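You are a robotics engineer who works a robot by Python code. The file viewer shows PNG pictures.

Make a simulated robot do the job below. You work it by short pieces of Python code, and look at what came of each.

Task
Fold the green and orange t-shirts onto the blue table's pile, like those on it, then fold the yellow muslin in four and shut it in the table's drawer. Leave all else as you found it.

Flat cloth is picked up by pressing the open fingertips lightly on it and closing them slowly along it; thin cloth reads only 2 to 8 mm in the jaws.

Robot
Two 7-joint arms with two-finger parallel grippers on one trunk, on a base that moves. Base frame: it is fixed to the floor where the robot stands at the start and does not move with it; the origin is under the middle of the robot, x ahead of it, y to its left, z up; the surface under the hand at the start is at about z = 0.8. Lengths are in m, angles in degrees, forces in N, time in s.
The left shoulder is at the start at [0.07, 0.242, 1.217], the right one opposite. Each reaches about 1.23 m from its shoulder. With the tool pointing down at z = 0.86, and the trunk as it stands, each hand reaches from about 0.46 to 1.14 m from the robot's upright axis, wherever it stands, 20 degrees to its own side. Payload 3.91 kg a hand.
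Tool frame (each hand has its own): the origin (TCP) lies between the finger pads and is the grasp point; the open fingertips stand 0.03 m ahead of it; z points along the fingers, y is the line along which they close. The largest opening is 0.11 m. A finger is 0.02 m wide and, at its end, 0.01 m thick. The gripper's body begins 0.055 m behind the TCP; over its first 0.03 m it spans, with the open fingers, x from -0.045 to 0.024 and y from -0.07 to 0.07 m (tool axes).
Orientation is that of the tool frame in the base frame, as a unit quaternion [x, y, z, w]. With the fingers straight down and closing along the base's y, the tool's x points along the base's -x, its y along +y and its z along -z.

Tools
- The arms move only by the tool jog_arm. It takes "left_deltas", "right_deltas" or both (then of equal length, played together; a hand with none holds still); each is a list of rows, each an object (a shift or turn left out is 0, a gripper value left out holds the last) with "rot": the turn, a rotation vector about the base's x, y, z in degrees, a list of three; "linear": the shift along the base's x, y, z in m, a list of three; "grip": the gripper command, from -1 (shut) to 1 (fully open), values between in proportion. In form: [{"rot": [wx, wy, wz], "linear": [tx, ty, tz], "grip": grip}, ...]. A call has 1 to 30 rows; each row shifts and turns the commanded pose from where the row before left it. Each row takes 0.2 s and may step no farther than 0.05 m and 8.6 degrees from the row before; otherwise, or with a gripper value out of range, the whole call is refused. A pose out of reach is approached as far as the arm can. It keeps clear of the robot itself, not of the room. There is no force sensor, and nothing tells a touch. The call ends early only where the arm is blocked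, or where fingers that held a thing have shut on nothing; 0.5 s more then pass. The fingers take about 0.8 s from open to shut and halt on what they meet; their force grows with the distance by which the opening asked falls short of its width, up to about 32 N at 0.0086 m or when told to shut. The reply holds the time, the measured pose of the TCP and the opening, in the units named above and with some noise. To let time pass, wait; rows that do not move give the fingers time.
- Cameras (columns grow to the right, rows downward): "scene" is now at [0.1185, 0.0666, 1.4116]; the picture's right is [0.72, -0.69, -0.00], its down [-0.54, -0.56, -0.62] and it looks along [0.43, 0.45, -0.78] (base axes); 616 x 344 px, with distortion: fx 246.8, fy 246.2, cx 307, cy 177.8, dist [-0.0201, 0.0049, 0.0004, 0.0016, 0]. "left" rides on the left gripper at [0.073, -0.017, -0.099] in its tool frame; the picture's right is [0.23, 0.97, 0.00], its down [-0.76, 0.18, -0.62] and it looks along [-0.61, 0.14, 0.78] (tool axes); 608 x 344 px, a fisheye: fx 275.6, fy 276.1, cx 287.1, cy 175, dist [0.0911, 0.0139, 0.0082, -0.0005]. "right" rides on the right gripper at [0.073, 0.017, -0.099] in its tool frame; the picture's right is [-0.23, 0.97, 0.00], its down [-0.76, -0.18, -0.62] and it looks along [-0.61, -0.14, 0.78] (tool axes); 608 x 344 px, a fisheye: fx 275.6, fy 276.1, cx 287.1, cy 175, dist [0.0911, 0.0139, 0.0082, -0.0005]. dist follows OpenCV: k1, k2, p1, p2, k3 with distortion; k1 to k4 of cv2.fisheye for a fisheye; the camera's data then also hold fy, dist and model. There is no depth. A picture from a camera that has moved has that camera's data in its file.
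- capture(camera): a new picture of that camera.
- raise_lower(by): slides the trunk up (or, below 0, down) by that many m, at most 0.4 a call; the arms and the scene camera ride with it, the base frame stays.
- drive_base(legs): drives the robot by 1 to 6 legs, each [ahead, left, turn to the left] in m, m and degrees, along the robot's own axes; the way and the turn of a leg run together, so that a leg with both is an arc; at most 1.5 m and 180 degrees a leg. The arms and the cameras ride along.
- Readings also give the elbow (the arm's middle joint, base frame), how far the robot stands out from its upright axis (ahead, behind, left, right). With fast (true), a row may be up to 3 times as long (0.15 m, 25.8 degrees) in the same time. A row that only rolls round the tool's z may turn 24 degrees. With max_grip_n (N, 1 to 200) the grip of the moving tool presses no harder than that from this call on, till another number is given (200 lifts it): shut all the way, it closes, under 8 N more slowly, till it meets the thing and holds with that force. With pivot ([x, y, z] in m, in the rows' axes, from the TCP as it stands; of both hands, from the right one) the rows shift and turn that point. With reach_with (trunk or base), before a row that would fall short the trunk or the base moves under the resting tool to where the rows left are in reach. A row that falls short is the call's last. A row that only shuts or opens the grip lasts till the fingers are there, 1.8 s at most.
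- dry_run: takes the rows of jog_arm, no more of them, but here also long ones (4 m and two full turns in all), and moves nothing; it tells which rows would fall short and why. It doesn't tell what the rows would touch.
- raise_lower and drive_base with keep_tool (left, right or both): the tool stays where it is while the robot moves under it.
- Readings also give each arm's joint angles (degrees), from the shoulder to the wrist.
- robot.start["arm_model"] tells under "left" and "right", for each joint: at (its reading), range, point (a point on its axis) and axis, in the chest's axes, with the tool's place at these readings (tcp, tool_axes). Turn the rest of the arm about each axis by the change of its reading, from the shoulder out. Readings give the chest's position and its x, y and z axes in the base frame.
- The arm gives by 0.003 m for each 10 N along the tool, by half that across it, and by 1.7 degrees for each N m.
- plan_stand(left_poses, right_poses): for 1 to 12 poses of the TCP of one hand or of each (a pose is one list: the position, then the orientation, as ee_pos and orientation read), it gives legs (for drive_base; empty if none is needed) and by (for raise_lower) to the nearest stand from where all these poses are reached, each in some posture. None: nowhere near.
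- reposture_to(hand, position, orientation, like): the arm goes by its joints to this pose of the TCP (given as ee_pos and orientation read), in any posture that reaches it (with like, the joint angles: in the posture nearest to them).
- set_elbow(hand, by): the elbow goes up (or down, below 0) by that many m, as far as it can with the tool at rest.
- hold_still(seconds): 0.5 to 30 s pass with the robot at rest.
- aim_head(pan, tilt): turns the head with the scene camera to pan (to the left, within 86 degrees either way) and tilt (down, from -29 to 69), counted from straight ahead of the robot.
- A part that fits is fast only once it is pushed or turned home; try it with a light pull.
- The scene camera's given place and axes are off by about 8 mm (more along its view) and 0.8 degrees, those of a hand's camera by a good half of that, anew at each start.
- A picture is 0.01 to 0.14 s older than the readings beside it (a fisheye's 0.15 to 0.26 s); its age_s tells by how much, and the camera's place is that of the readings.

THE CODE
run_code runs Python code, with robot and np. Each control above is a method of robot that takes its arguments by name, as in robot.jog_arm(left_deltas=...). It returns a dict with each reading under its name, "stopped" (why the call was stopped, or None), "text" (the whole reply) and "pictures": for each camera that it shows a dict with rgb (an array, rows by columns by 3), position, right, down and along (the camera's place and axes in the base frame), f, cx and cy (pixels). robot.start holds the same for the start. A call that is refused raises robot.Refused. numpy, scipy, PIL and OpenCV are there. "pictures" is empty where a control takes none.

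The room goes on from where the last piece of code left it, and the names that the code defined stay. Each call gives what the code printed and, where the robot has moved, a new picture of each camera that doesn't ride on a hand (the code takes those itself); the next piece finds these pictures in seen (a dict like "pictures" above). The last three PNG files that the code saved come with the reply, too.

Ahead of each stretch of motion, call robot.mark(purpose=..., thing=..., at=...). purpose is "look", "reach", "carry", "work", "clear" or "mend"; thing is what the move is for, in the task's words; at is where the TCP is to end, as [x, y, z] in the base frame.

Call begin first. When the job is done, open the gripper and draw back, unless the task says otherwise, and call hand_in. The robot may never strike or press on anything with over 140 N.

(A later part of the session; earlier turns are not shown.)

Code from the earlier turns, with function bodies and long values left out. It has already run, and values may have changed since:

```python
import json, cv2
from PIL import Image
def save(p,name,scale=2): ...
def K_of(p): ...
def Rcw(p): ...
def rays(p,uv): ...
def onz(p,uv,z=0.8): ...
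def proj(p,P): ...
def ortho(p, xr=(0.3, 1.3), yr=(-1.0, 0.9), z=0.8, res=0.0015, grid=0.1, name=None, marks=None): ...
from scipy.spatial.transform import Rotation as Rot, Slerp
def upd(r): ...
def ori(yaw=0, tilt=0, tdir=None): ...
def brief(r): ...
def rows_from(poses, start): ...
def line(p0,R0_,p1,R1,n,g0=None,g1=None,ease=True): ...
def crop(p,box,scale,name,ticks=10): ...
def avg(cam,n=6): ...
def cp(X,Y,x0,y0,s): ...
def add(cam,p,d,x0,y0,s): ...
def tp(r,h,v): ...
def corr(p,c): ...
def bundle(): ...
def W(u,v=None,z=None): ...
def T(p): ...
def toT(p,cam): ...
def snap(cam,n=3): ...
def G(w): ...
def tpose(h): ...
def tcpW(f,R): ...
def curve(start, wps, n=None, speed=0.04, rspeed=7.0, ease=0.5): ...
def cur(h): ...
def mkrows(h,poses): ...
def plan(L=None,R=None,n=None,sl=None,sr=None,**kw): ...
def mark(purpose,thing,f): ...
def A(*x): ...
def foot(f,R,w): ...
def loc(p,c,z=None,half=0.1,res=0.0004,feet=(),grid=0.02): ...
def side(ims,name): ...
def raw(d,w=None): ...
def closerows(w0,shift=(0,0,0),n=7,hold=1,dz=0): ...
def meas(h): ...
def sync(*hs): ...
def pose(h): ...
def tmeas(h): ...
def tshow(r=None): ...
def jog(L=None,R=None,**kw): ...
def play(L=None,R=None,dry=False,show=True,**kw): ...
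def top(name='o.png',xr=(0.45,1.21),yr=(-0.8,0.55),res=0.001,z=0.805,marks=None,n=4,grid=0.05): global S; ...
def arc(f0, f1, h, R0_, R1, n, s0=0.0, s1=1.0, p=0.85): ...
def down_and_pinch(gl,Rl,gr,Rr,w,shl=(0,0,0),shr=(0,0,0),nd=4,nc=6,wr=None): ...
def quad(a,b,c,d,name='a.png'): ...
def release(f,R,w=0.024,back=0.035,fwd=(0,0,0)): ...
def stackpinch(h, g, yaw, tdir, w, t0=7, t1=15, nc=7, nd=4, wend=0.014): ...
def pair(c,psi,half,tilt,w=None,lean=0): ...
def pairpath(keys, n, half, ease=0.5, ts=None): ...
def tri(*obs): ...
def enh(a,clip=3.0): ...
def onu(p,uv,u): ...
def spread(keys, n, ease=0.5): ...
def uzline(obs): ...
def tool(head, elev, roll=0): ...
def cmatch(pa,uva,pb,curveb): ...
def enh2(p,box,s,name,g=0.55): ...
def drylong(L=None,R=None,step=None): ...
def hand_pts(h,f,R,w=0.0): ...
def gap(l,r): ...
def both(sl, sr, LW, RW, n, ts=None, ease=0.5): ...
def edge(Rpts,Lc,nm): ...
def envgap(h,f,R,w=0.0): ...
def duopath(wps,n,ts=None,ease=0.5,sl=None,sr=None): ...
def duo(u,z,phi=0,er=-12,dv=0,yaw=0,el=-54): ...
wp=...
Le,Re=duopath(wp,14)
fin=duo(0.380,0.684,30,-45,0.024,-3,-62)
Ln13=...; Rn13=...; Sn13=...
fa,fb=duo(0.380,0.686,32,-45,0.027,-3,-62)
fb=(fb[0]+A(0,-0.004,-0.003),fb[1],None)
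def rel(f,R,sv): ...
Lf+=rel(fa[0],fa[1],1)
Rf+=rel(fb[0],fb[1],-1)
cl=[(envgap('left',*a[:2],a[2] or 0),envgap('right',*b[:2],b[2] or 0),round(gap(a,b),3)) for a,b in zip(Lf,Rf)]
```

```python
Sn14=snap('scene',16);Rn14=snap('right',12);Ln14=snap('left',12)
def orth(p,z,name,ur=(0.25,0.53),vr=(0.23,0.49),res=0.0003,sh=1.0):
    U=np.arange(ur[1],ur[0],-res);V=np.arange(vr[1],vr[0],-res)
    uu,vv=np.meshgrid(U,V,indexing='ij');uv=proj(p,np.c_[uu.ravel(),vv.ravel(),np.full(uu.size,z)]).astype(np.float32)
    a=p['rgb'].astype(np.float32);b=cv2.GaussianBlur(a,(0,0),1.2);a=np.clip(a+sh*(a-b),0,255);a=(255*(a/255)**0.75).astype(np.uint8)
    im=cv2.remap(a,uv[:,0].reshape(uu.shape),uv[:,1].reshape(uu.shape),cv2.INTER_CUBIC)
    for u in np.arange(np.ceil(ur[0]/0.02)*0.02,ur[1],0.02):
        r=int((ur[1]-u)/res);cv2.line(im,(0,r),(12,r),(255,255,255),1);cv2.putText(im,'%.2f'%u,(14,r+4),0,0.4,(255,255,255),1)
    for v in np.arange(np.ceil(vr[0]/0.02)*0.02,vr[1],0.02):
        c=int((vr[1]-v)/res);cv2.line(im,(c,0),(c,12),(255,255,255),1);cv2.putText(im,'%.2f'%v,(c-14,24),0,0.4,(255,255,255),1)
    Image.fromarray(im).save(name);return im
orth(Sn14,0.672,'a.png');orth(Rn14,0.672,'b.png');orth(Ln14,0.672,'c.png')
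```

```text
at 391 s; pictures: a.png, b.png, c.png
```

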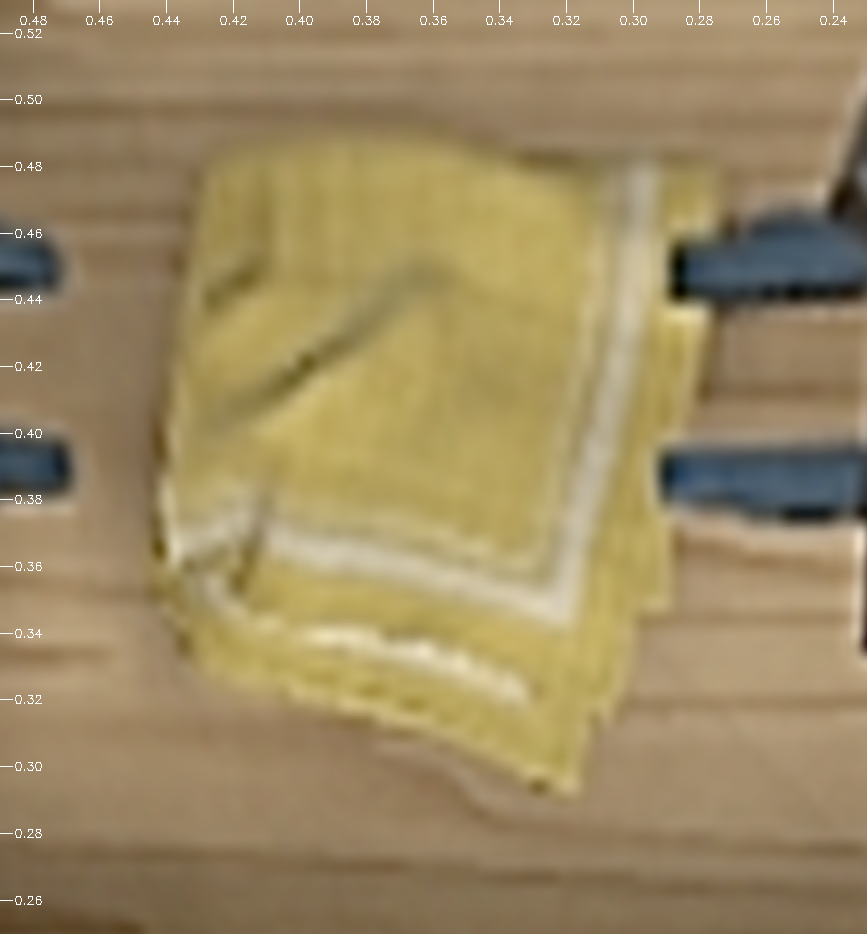

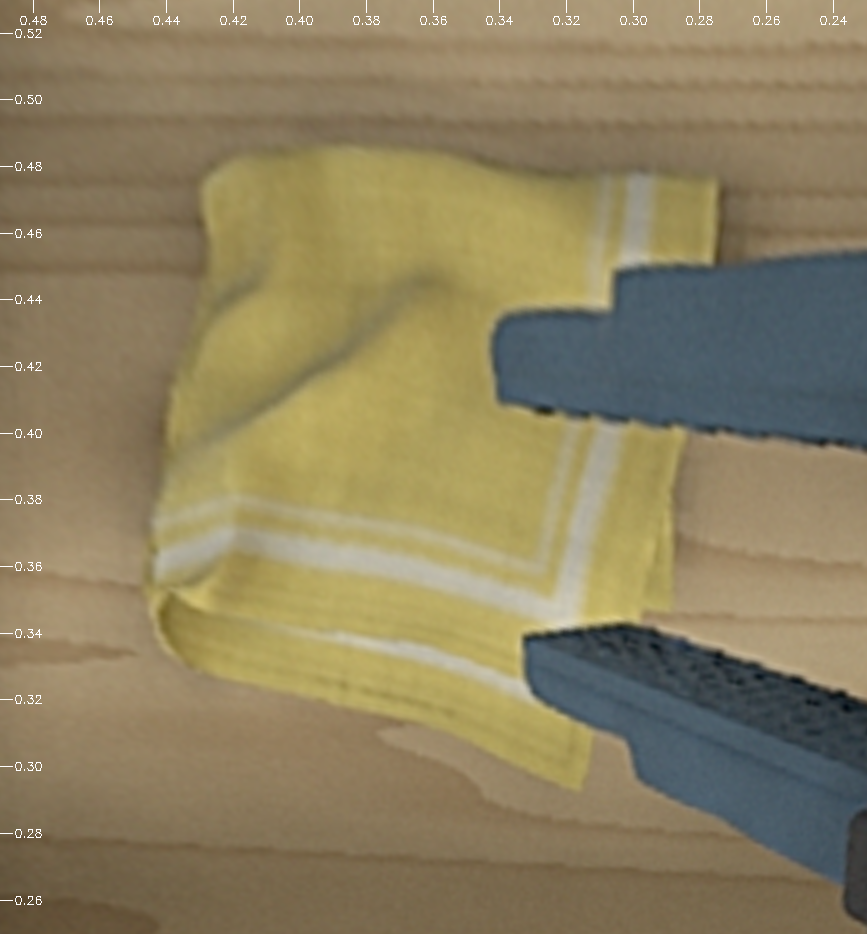

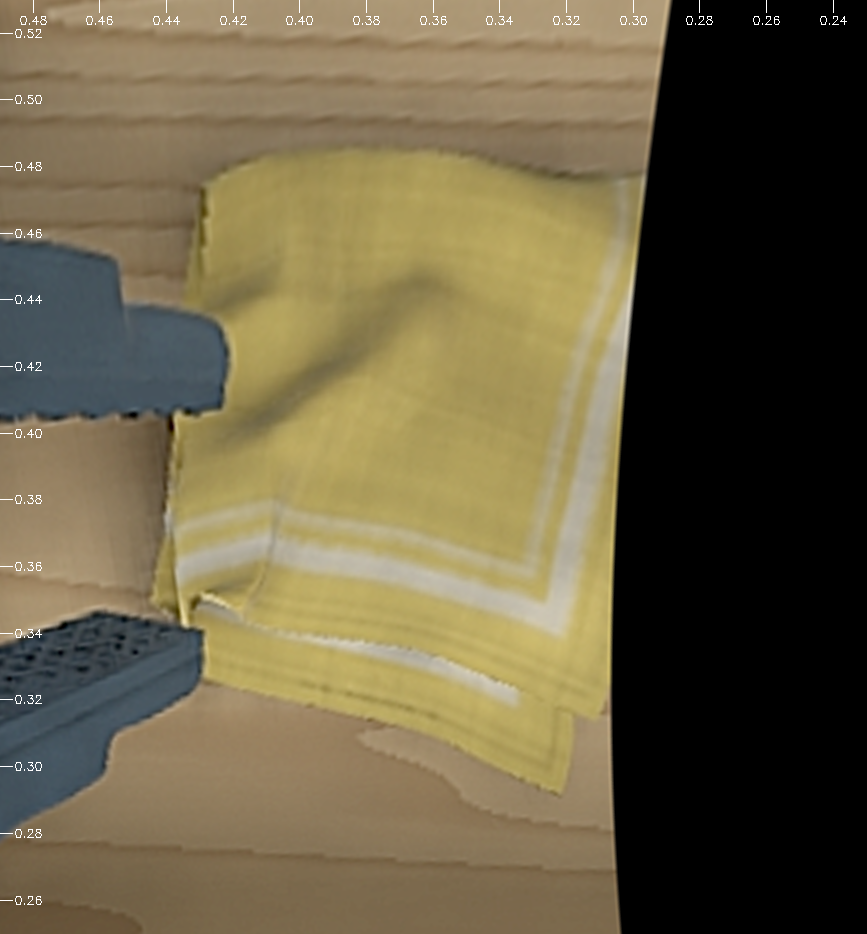

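```python
def Rn_(yaw,phi=36): return Rot.from_euler('z',yaw,degrees=True)*ori(0,phi,0)
c0=A(0.418,0.352,0.6742);c1=A(0.450,0.350,0.6742)
Rp_=curve(cur('right'),[(A(0.35,0.315,0.81),ori(-45,36,35),0.04),(A(0.395,0.348,0.745),Rn_(-4),0.05),(c0+A(-0.002,0,0.018),Rn_(-4),0.05)],17)
Rp_+=[(c0+A(0,0,0.008),Rn_(-4),0.05),(c0+A(0,0,0.002),Rn_(-4),0.05),(c0,Rn_(-4),0.05)]
Rs_=line(c0,Rn_(-4),c1,Rn_(4),6)
Ru_=[(c1+A(0,0,0.006),Rn_(4),None),(c1+A(-0.008,0,0.02),Rn_(4),None)]
Ru_+=curve((Ru_[-1][0],Rn_(4),0.05),[(A(0.40,0.33,0.755),Rn_(10),None),(A(0.35,0.24,0.84),ori(35,36,10),None)],8)
Lp_=curve(cur('left'),[(A(0.31,0.53,0.90),cur('left')[1],None),(A(0.30,0.62,0.97),tool(-70,-50,160),None)],9)
Rall=Rp_+Rs_+Ru_;Lall=Lp_+[Lp_[-1]]*(len(Rall)-len(Lp_))
for a,b in list(zip(Lall,Rall))[::2]: print(b[0].round(3),envgap('right',b[0],b[1],0.05),envgap('left',a[0],a[1],0.03)[0],round(gap(a,(b[0],b[1],0.05)),3))
drylong(Lall,Rall)
```

```text
[0.311 0.288 0.811] (0.05, 0.12) 0.075 0.168
[0.322 0.295 0.811] (0.066, 0.12) 0.13 0.217
[0.334 0.304 0.811] (0.076, 0.121) 0.176 0.234
[0.347 0.313 0.81 ] (0.085, 0.123) 0.21 0.244
[0.359 0.323 0.806] (0.093, 0.12) 0.222 0.246
[0.369 0.332 0.793] (0.084, 0.111) 0.222 0.233
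[0.38  0.341 0.772] (0.065, 0.094) 0.222 0.228
[0.394 0.348 0.747] (0.049, 0.074) 0.222 0.218
[0.416 0.352 0.692] (0.04, 0.02) 0.222 0.234
[0.418 0.352 0.676] (0.042, 0.004) 0.222 0.242
[0.422 0.352 0.674] (0.046, 0.002) 0.222 0.245
[0.434 0.351 0.674] (0.053, 0.002) 0.222 0.252
[0.446 0.35  0.674] (0.037, 0.002) 0.222 0.258
[0.45 0.35 0.68] (0.032, 0.008) 0.222 0.258
[0.428 0.346 0.713] (0.05, 0.041) 0.222 0.249
[0.399 0.329 0.756] (0.055, 0.084) 0.222 0.245
[0.374 0.299 0.797] (0.068, 0.121) 0.222 0.252
[0.356 0.259 0.829] (0.095, 0.149) 0.222 0.282
dry 36 step 2 every row is in reach
at 391 s; pictures: scene
```

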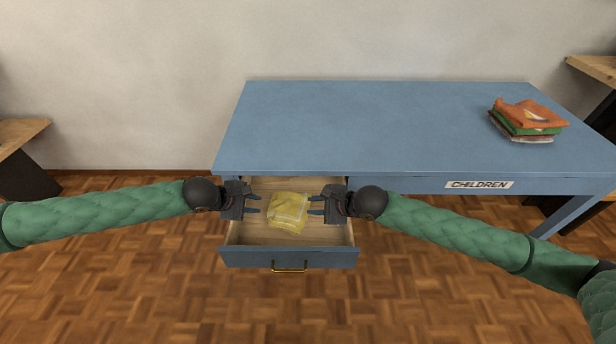

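```python
mark('reach','yellow muslin, upper half, to square it',c0)
play(Lall[:17],Rall[:17])
Sn15=snap('scene',8);Rn15=snap('right',6);Ln15=snap('left',6)
crop(Sn15,(215,150,365,280),6,'a.png',5);crop(Rn15,(0,0,608,344),2,'b.png',20);crop(Ln15,(0,0,608,344),2,'c.png',20)
```

```text
Traceback (most recent call last):
  File "code138", line 2, in <module>
    play(Lall[:17],Rall[:17])
    ~~~~^^^^^^^^^^^^^^^^^^^^^
  File "code12", line 38, in play
    assert np.linalg.norm(row['linear'])<=0.05*lim and np.linalg.norm(row['rot'])<=8.6*lim,(h,row)
           ^^^^^^^^^^^^^^^^^^^^^^^^^^^^^^^^^^^^^^^^^^^^^^^^^^^^^^^^^^^^^^^^^^^^^^^^^^^^^^^
AssertionError: ('left', {'linear': [-0.010111283797535175, 0.02960113433085143, 0.03916466880462066], 'rot': [3.1805546814635168e-15, 7.951386703658792e-16, -6.3611093629270335e-15]})
at 391 s; pictures: none, as the robot has not moved
```

```python
Lp_=curve(cur('left'),[(A(0.31,0.53,0.90),cur('left')[1],None),(A(0.30,0.62,0.97),tool(-70,-50,160),None)],14)
Lall=Lp_+[Lp_[-1]]*(len(Rall)-len(Lp_))
print(min(gap(a,(b[0],b[1],0.05)) for a,b in zip(Lall,Rall)))
if play(Lall[:17],Rall[:17],dry=True):
    mark('reach','yellow muslin, upper half, to square it',c0)
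    play(Lall[:17],Rall[:17])
    Sn15=snap('scene',8);Rn15=snap('right',6);Ln15=snap('left',6)
    crop(Sn15,(215,150,365,280),6,'a.png',5);crop(Rn15,(0,0,608,344),2,'b.png',20);crop(Ln15,(0,0,608,344),2,'c.png',20)
```

```text
0.15557149119547517
dry 17 every row is in reach
t 395.3 stopped None
  left tip [0.2992 0.6205 0.9712] off mm [-0.8  0.5  1.2] deg 0.3 z [ 0.22 -0.61 -0.77] y [-0.8  -0.56  0.22] w 0.0283 q [67, 83, -75, 128, 104, -50, 166] elb [-0.14  1.07  1.19]
  right tip [0.4162 0.3519 0.6925] off mm [ 0.2 -0.1  0.3] deg 0.3 z [ 0.59 -0.05 -0.81] y [ 0.07  1.   -0.  ] w 0.0503 q [64, 24, -100, 106, 24, -82, 99] elb [ 0.23 -0.13  0.99]
at 395 s; pictures: scene, a.png, b.png, c.png
```

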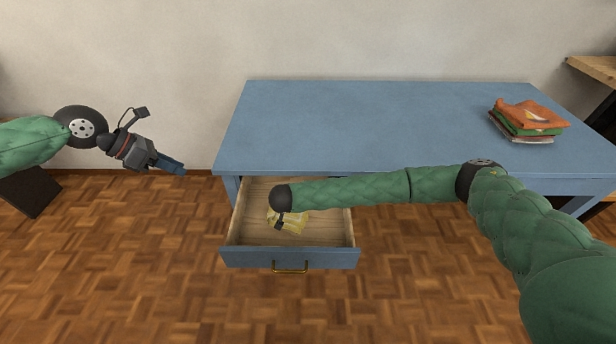

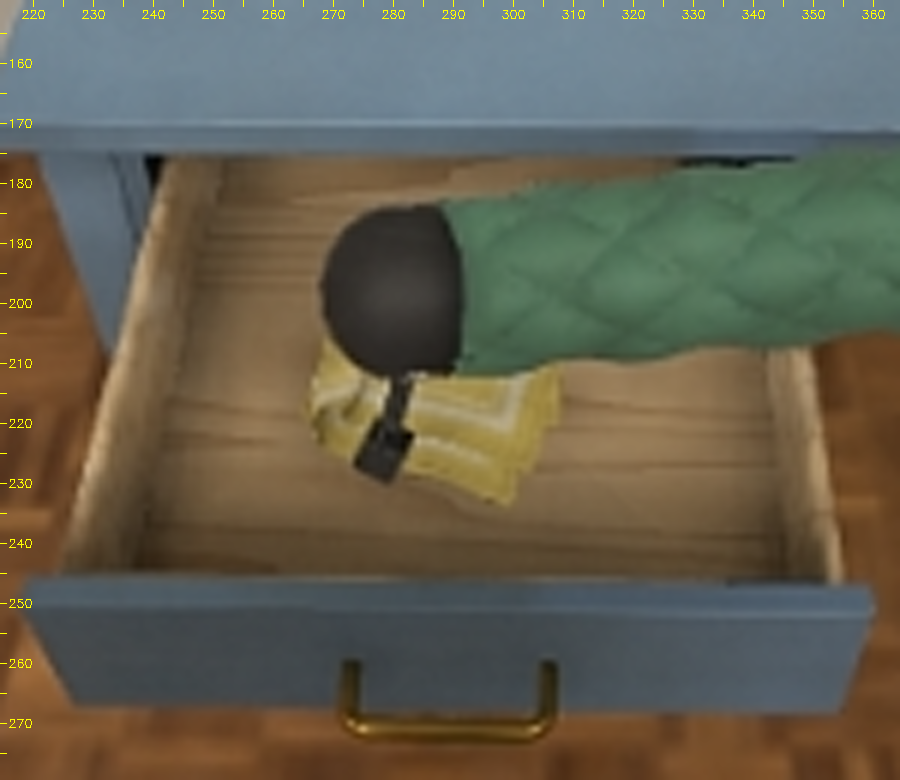

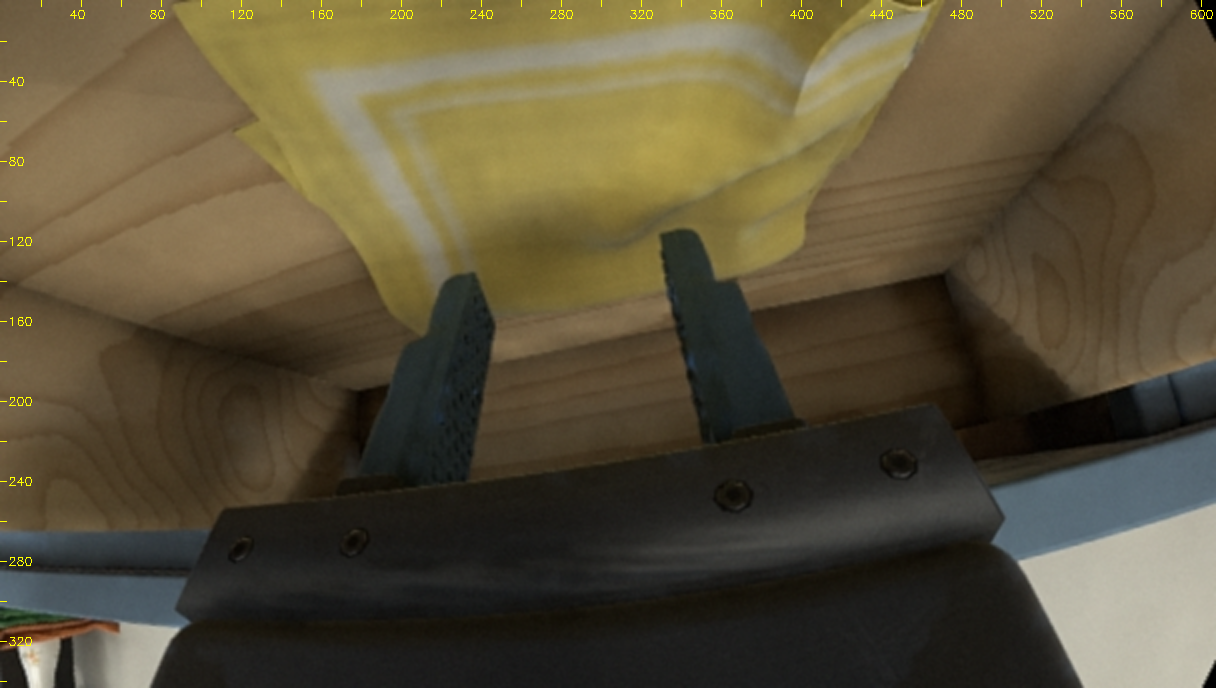

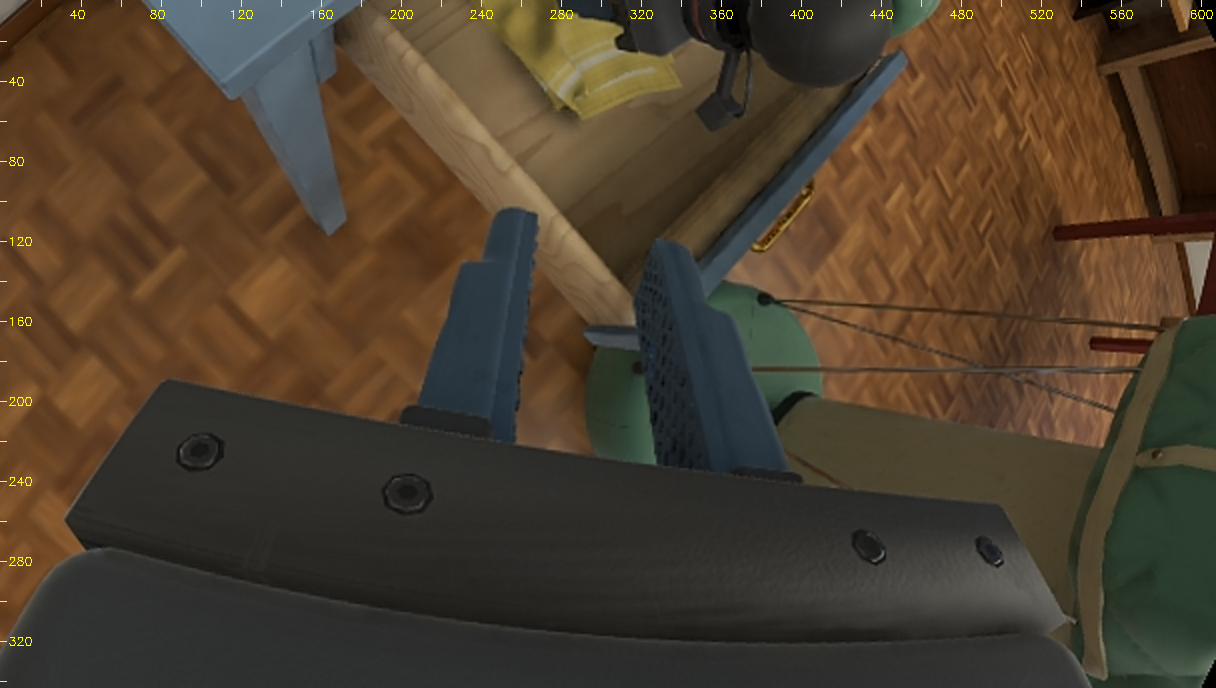

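```python
mark('work','yellow muslin, square the upper half',c1)
play(None,Rp_[17:]+Rs_[:3])
Sn16=snap('scene',12);Rn16=snap('right',6);Ln16=snap('left',6)
orth(Sn16,0.672,'a.png');crop(Rn16,(0,0,608,344),2,'b.png',20);crop(Ln16,(220,0,400,100),6,'c.png',10)
```

```text
t 397.0 stopped None
  left tip [0.2989 0.6204 0.9712] off mm [-1.1  0.4  1.2] deg 0.3 z [ 0.22 -0.61 -0.77] y [-0.8  -0.56  0.22] w 0.0283 q [67, 83, -75, 128, 104, -50, 166] elb [-0.14  1.07  1.19]
  right tip [0.434  0.3515 0.675 ] off mm [0.  0.5 0.8] deg 0.3 z [ 0.59  0.   -0.81] y [-0.  1.  0.] w 0.0503 q [65, 24, -101, 104, 24, -76, 96] elb [ 0.23 -0.13  1.  ]
at 397 s; pictures: scene, a.png, b.png, c.png
```

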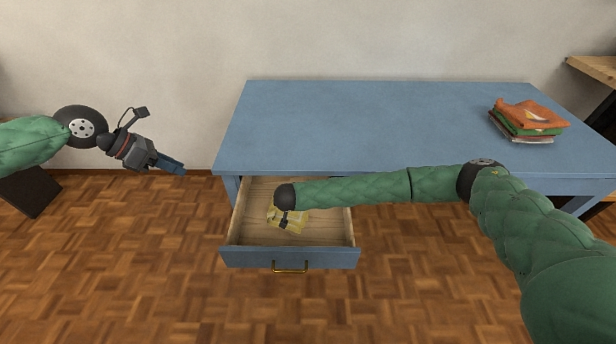

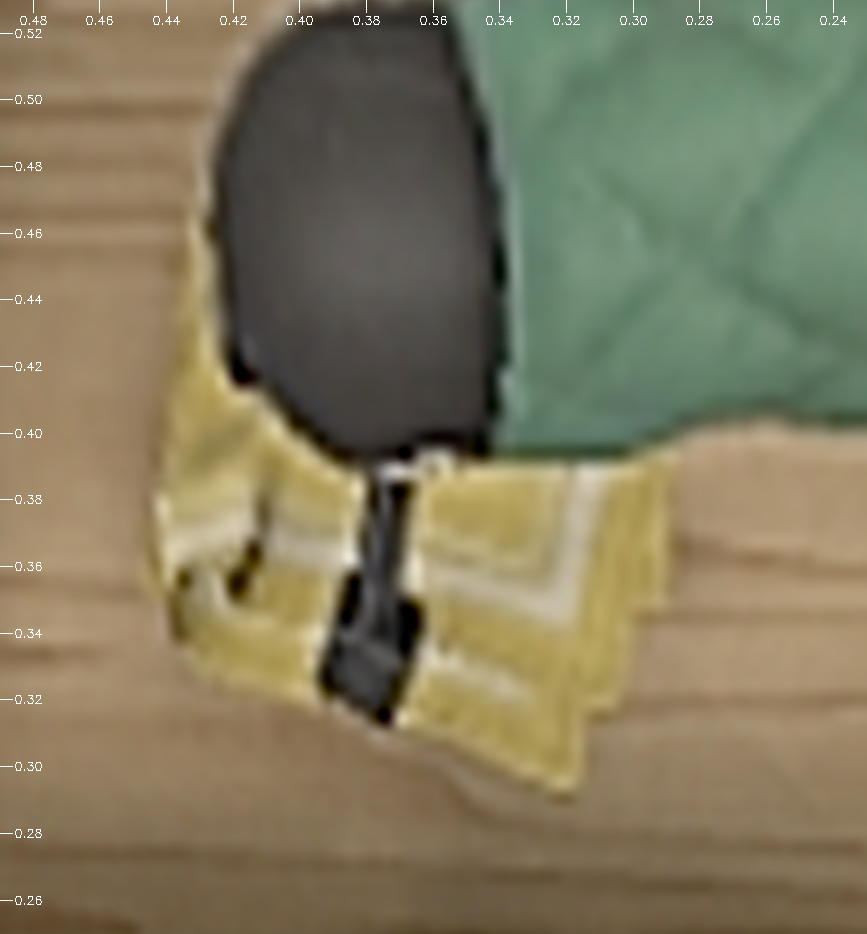

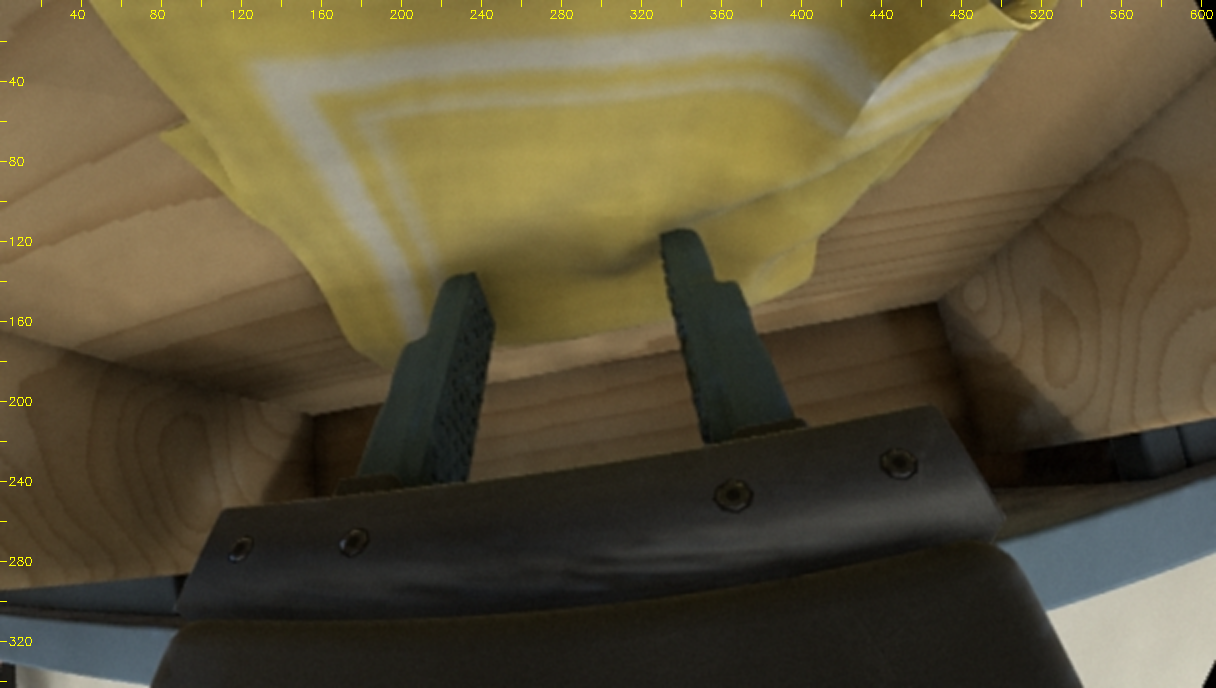

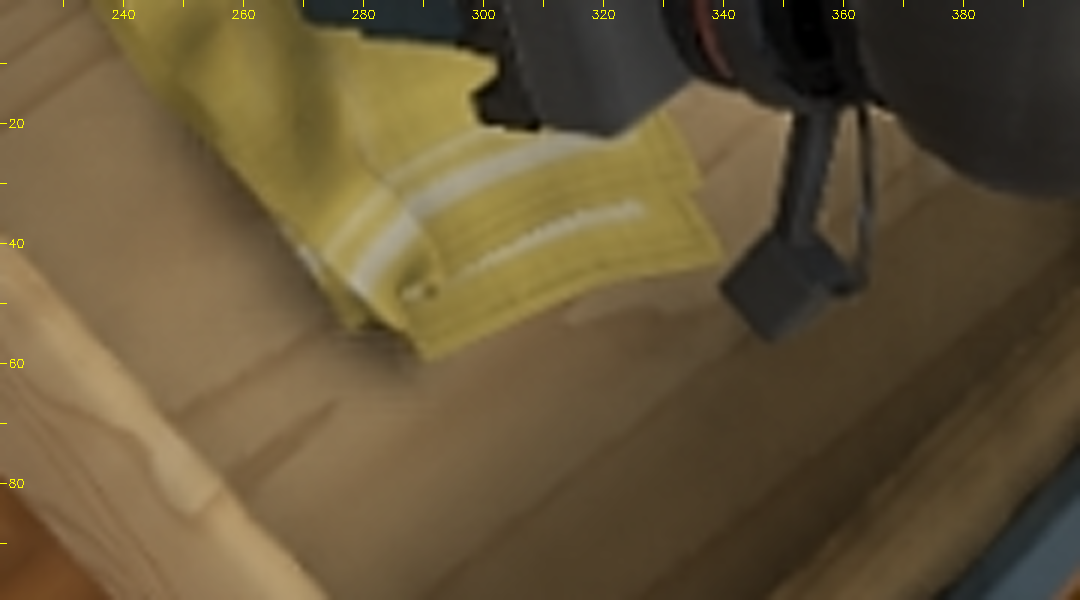

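```python
f0=cur('right')[0];c2=A(0.434,0.351,0.6720);c3=A(0.448,0.350,0.6720)
play(None,[(c2,Rn_(0),None),(c2,Rn_(0),None)]+line(c2,Rn_(0),c3,Rn_(3.5),3))
Sn16=snap('scene',12);Rn16=snap('right',6);Ln16=snap('left',6)
orth(Sn16,0.672,'a.png');crop(Rn16,(0,0,608,344),2,'b.png',20);crop(Ln16,(220,0,400,100),6,'c.png',10)
```

```text
t 399.0 stopped None
  left tip [0.2989 0.6204 0.9711] off mm [-1.1  0.4  1.1] deg 0.3 z [ 0.22 -0.61 -0.77] y [-0.8  -0.56  0.22] w 0.0283 q [67, 83, -75, 128, 104, -50, 166] elb [-0.14  1.07  1.19]
  right tip [0.4475 0.3488 0.6728] off mm [-0.5 -1.2  0.8] deg 0.4 z [ 0.58  0.03 -0.81] y [-0.06  1.   -0.  ] w 0.0503 q [65, 25, -101, 103, 25, -73, 92] elb [ 0.23 -0.13  1.  ]
at 399 s; pictures: scene, a.png, b.png, c.png
```

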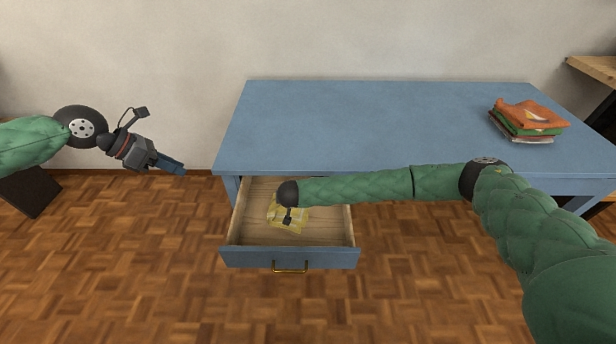

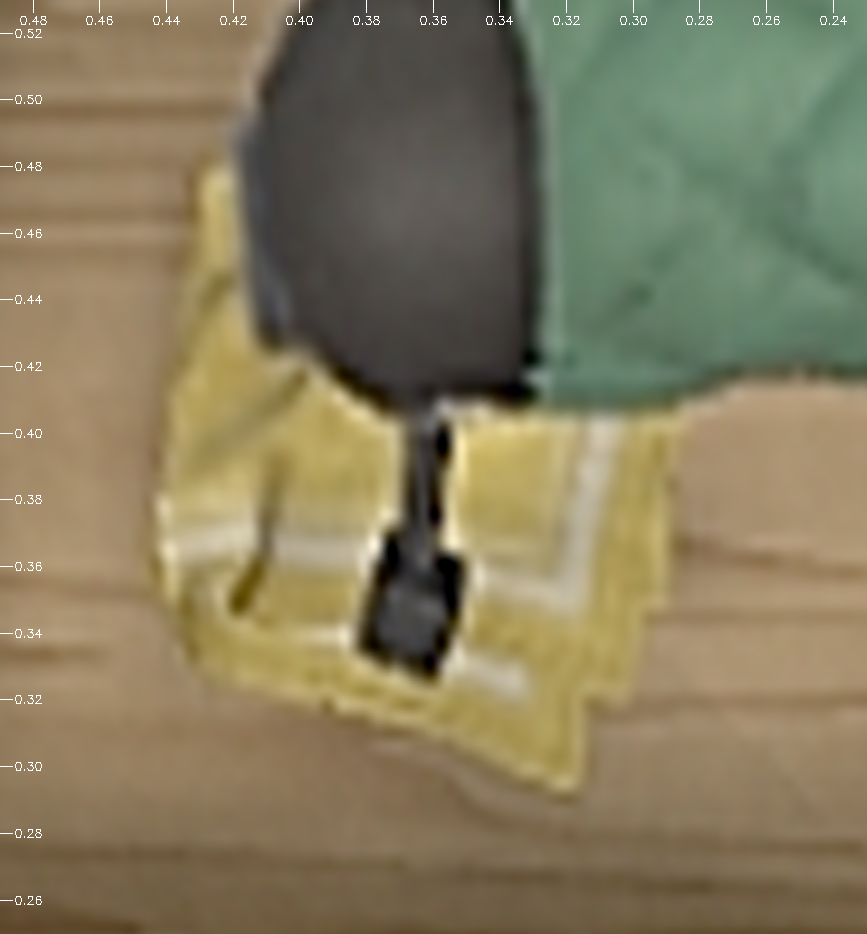

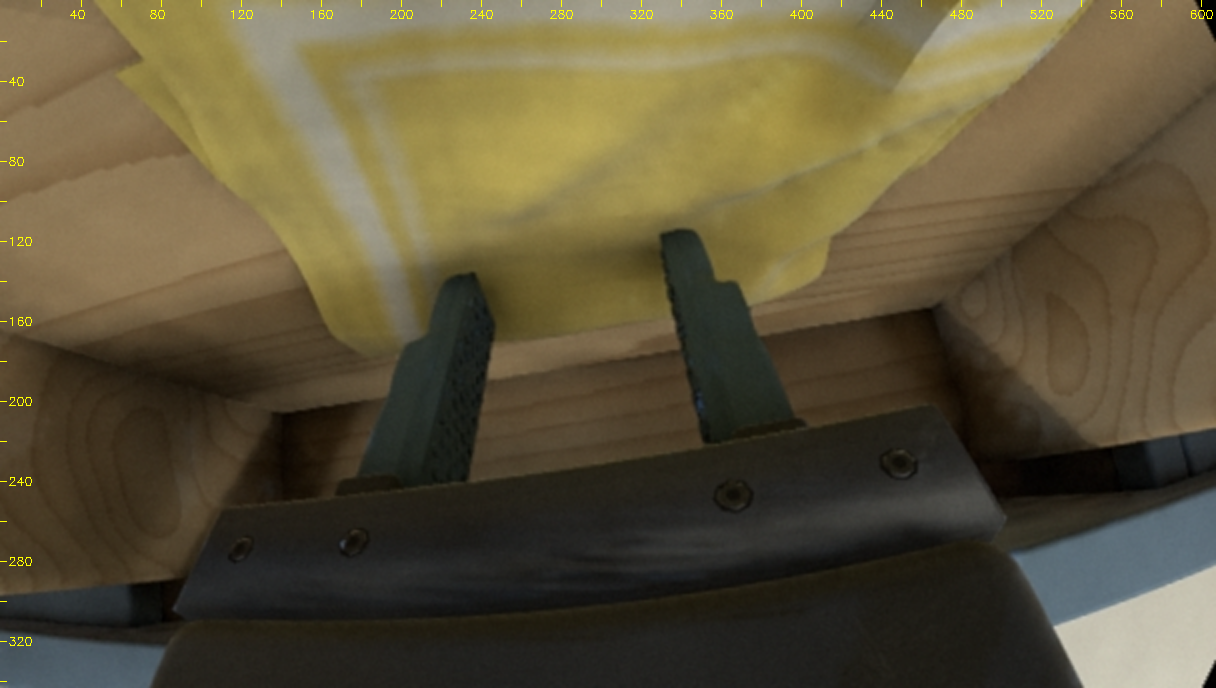

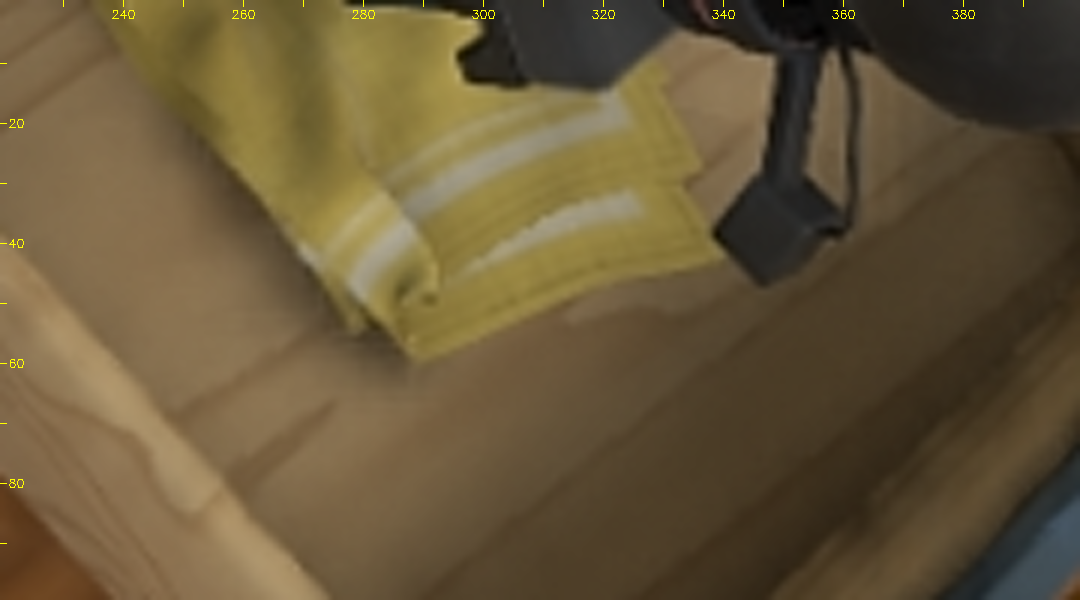

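```python
print(tri((Rn15,(117,64)),(Rn16,(59,37))))
print(tri((Rn15,(117,64)),(Rn16,(59,37)),(Rn14,(270,169)),(Sn16,(307.5,220))))
print('back corners',tri((Rn15,(178,194.5)),(Rn16,(141,205.5))),tri((Rn15,(472,136)),(Rn16,(467,152))))
print(onz(Rn16,[(141,205.5),(467,152),(20,172),(590,65)],0.666).round(3))
enh2(Rn16,(160,80,420,220),4,'a.png',0.7)
print(tmeas('right')[0])
```

```text
(array([0.3559, 0.2854, 0.6583]), [1.0, 1.0])
(array([0.3517, 0.291 , 0.6645]), [1.5, 0.8, 1.8, 2.1])
back corners (array([0.5601, 0.1752, 0.6671]), [0.2, 0.2]) (array([0.5875, 0.5335, 0.662 ]), [0.3, 0.3])
[[0.564 0.172 0.666]
 [0.571 0.523 0.666]
 [0.425 0.166 0.666]
 [0.422 0.536 0.666]]
[0.4474652  0.3487574  0.67275825]
at 399 s; pictures: a.png
```

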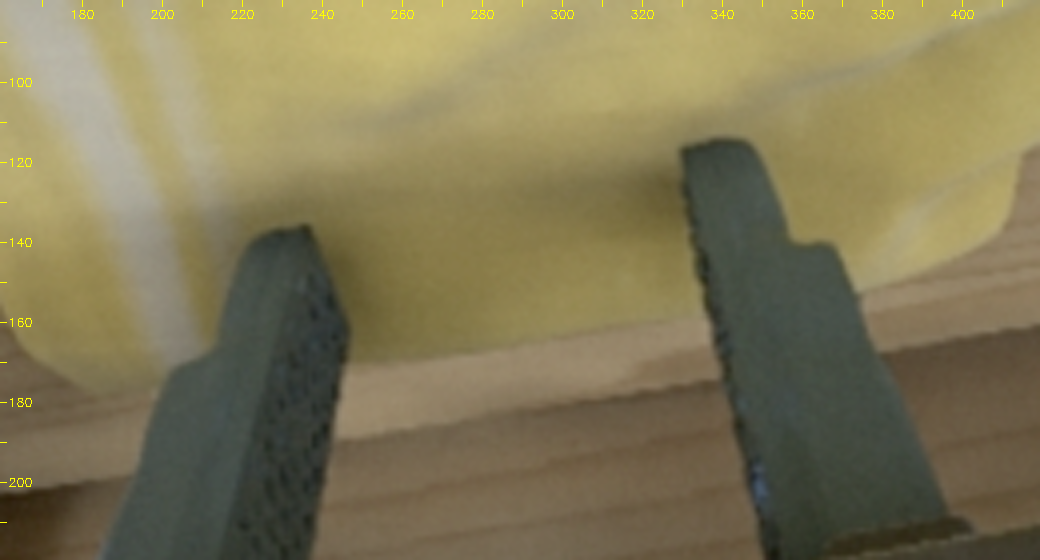

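```python
c4=A(0.448,0.350,0.6700);c5=A(0.462,0.350,0.6700)
print(envgap('right',c5,Rn_(5),0.05))
play(None,[(c4,Rn_(3.5),None),(c4,Rn_(3.5),None)]+line(c4,Rn_(3.5),c5,Rn_(5),3))
Sn17=snap('scene',12);Rn17=snap('right',6);Ln17=snap('left',6)
orth(Sn17,0.672,'a.png');crop(Rn17,(0,0,608,344),2,'b.png',20);crop(Ln17,(220,0,400,100),6,'c.png',10)
```

```text
(0.018, -0.002)
t 400.5 stopped None
  left tip [0.2988 0.6204 0.971 ] off mm [-1.2  0.4  1. ] deg 0.3 z [ 0.22 -0.61 -0.77] y [-0.8  -0.56  0.22] w 0.0283 q [67, 83, -75, 128, 104, -50, 166] elb [-0.14  1.07  1.19]
  right tip [0.4609 0.3491 0.6713] off mm [-1.1 -0.9  1.3] deg 0.4 z [ 0.59  0.04 -0.81] y [-0.08  1.   -0.01] w 0.0503 q [66, 24, -102, 101, 25, -71, 90] elb [ 0.24 -0.13  1.  ]
at 401 s; pictures: scene, a.png, b.png, c.png
```

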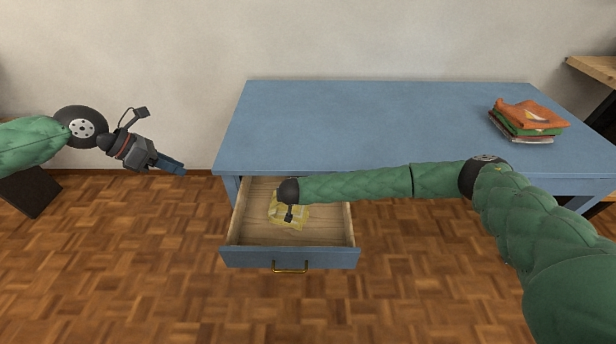

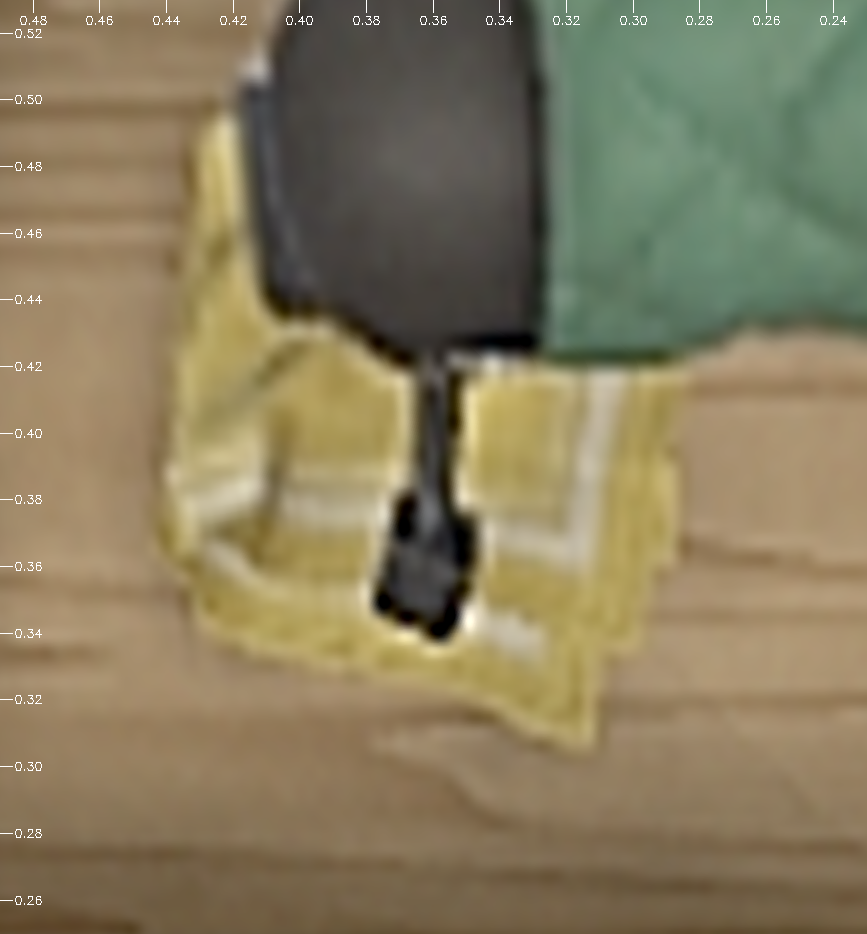

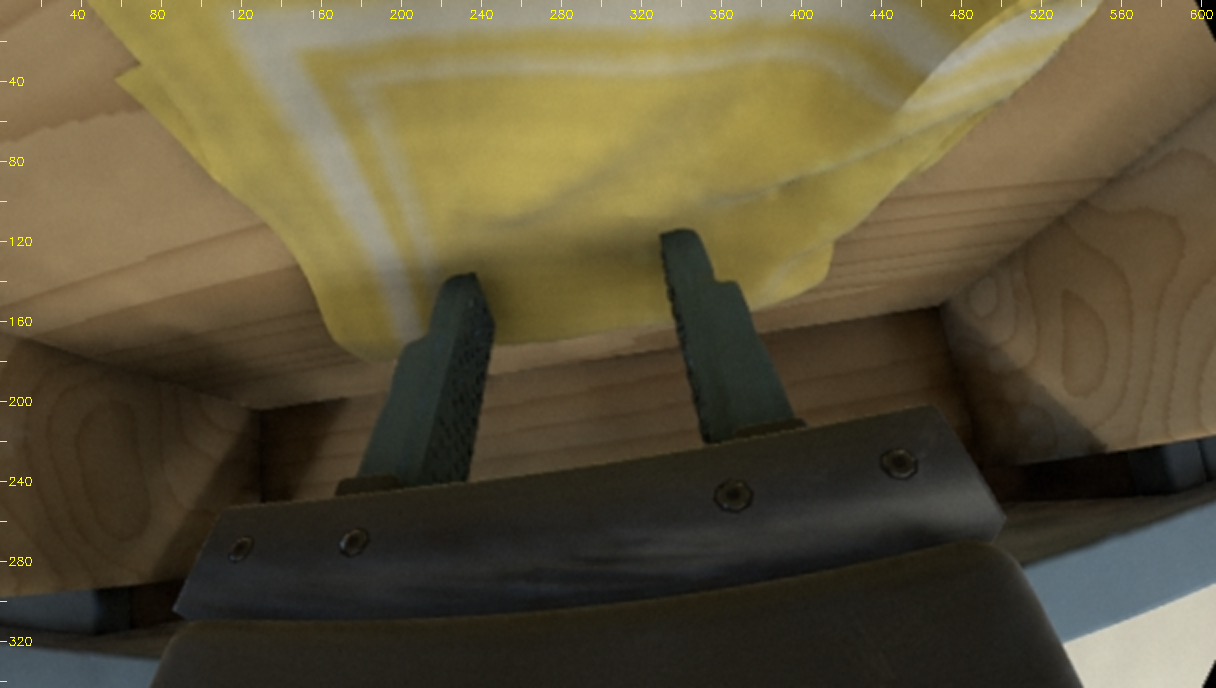

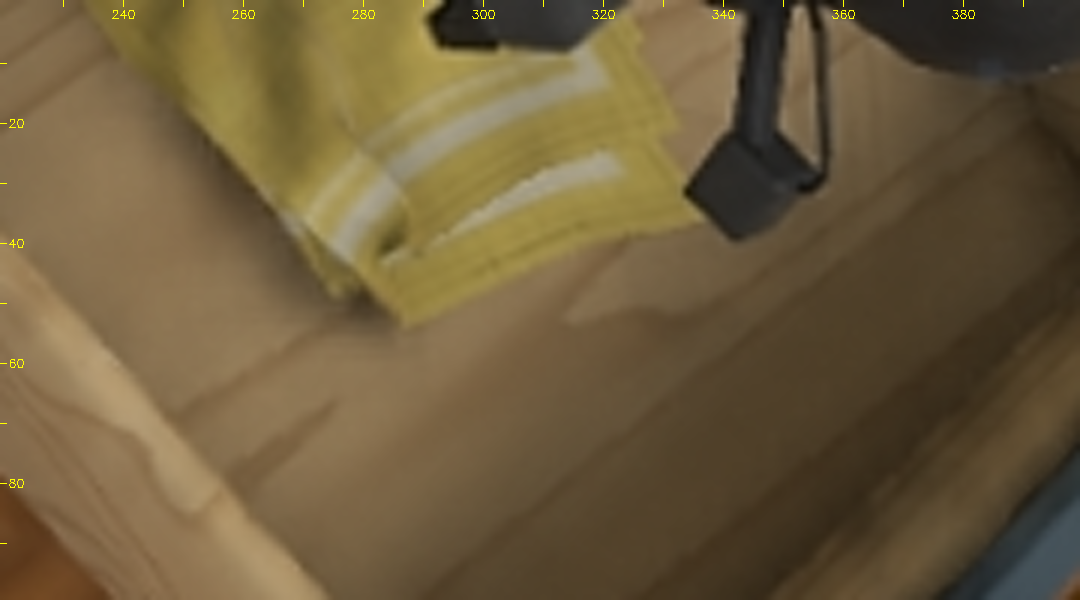

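```python
Rpush=ori(0,42,0)
f,R_,_=cur('right')
up=[(f+A(0,0,0.005),R_,None),(f+A(-0.006,0,0.018),R_,None)]
pre=A(0.155,0.346,0.744)
Rq=up+curve((up[-1][0],R_,0.05),[(A(0.40,0.349,0.755),Rn_(3),0.045),(A(0.27,0.347,0.812),Rn_(0,32),0.035),(A(0.165,0.346,0.80),Rn_(0,34),0.03),(pre,Rn_(0,38),0.03)],15)
for b in Rq: print(b[0].round(3),envgap('right',b[0],b[1],0.04),round(gap(cur('left'),(b[0],b[1],0.04)),2))
Rs2=line(pre,Rn_(0,38),A(0.466,0.346,0.742),Rn_(0,50),12)
print([envgap('right',b[0],b[1],0.03)[0] for b in Rs2[-1:]])
play(None,Rq+Rs2,dry=True)
```

```text
[0.462 0.35  0.675] (0.018, 0.003) 0.26
[0.456 0.35  0.688] (0.024, 0.016) 0.25
[0.444 0.35  0.706] (0.037, 0.034) 0.24
[0.43  0.35  0.725] (0.042, 0.053) 0.23
[0.414 0.349 0.743] (0.05, 0.071) 0.22
[0.394 0.349 0.759] (0.056, 0.087) 0.22
[0.372 0.349 0.774] (0.054, 0.102) 0.21
[0.345 0.348 0.79 ] (0.064, 0.118) 0.2
[0.317 0.348 0.803] (0.079, 0.131) 0.19
[0.288 0.347 0.81 ] (0.084, 0.139) 0.19
[0.258 0.347 0.812] (0.063, 0.14) 0.2
[0.224 0.347 0.81 ] (0.039, 0.138) 0.21
[0.192 0.346 0.807] (0.032, 0.135) 0.23
[0.17  0.346 0.802] (0.032, 0.13) 0.24
[0.161 0.346 0.793] (0.031, 0.121) 0.25
[0.157 0.346 0.771] (0.014, 0.098) 0.26
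[0.155 0.346 0.744] (0.013, 0.071) 0.27
[0.008]
dry 29 every row is in reach
at 401 s; pictures: scene
```

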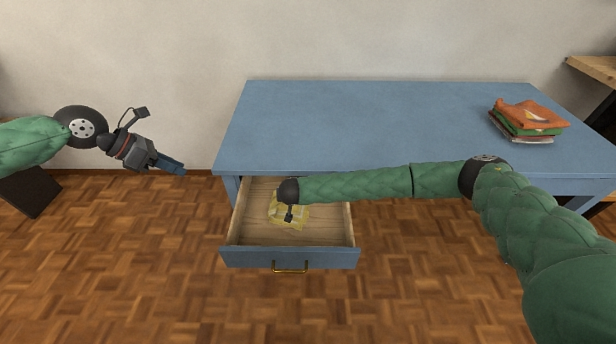

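```python
mark('clear','yellow muslin',A(0.27,0.347,0.812))
play(None,Rq[:10],show=False)
mark('reach','drawer front',pre)
play(None,Rq[10:])
Sn18=snap('scene',16);Rn18=snap('right',4);Ln18=snap('left',8)
orth(Sn18,0.670,'a.png',ur=(0.27,0.55));crop(Rn18,(0,0,608,344),2,'b.png',20);crop(Ln18,(200,0,480,160),4,'c.png',10)
```

```text
t 405.0 stopped None
  left tip [0.2988 0.6207 0.9709] off mm [-1.2  0.7  0.9] deg 0.3 z [ 0.22 -0.61 -0.77] y [-0.8  -0.56  0.22] w 0.0283 q [67, 83, -75, 128, 104, -50, 166] elb [-0.14  1.07  1.19]
  right tip [0.1546 0.3456 0.7448] off mm [-0.4 -0.4  0.8] deg 0.3 z [ 0.61 -0.   -0.79] y [ 0.  1. -0.] w 0.0303 q [61, 22, -110, 134, 15, -106, 114] elb [ 0.22 -0.11  0.96]
at 405 s; pictures: scene, a.png, b.png, c.png
```

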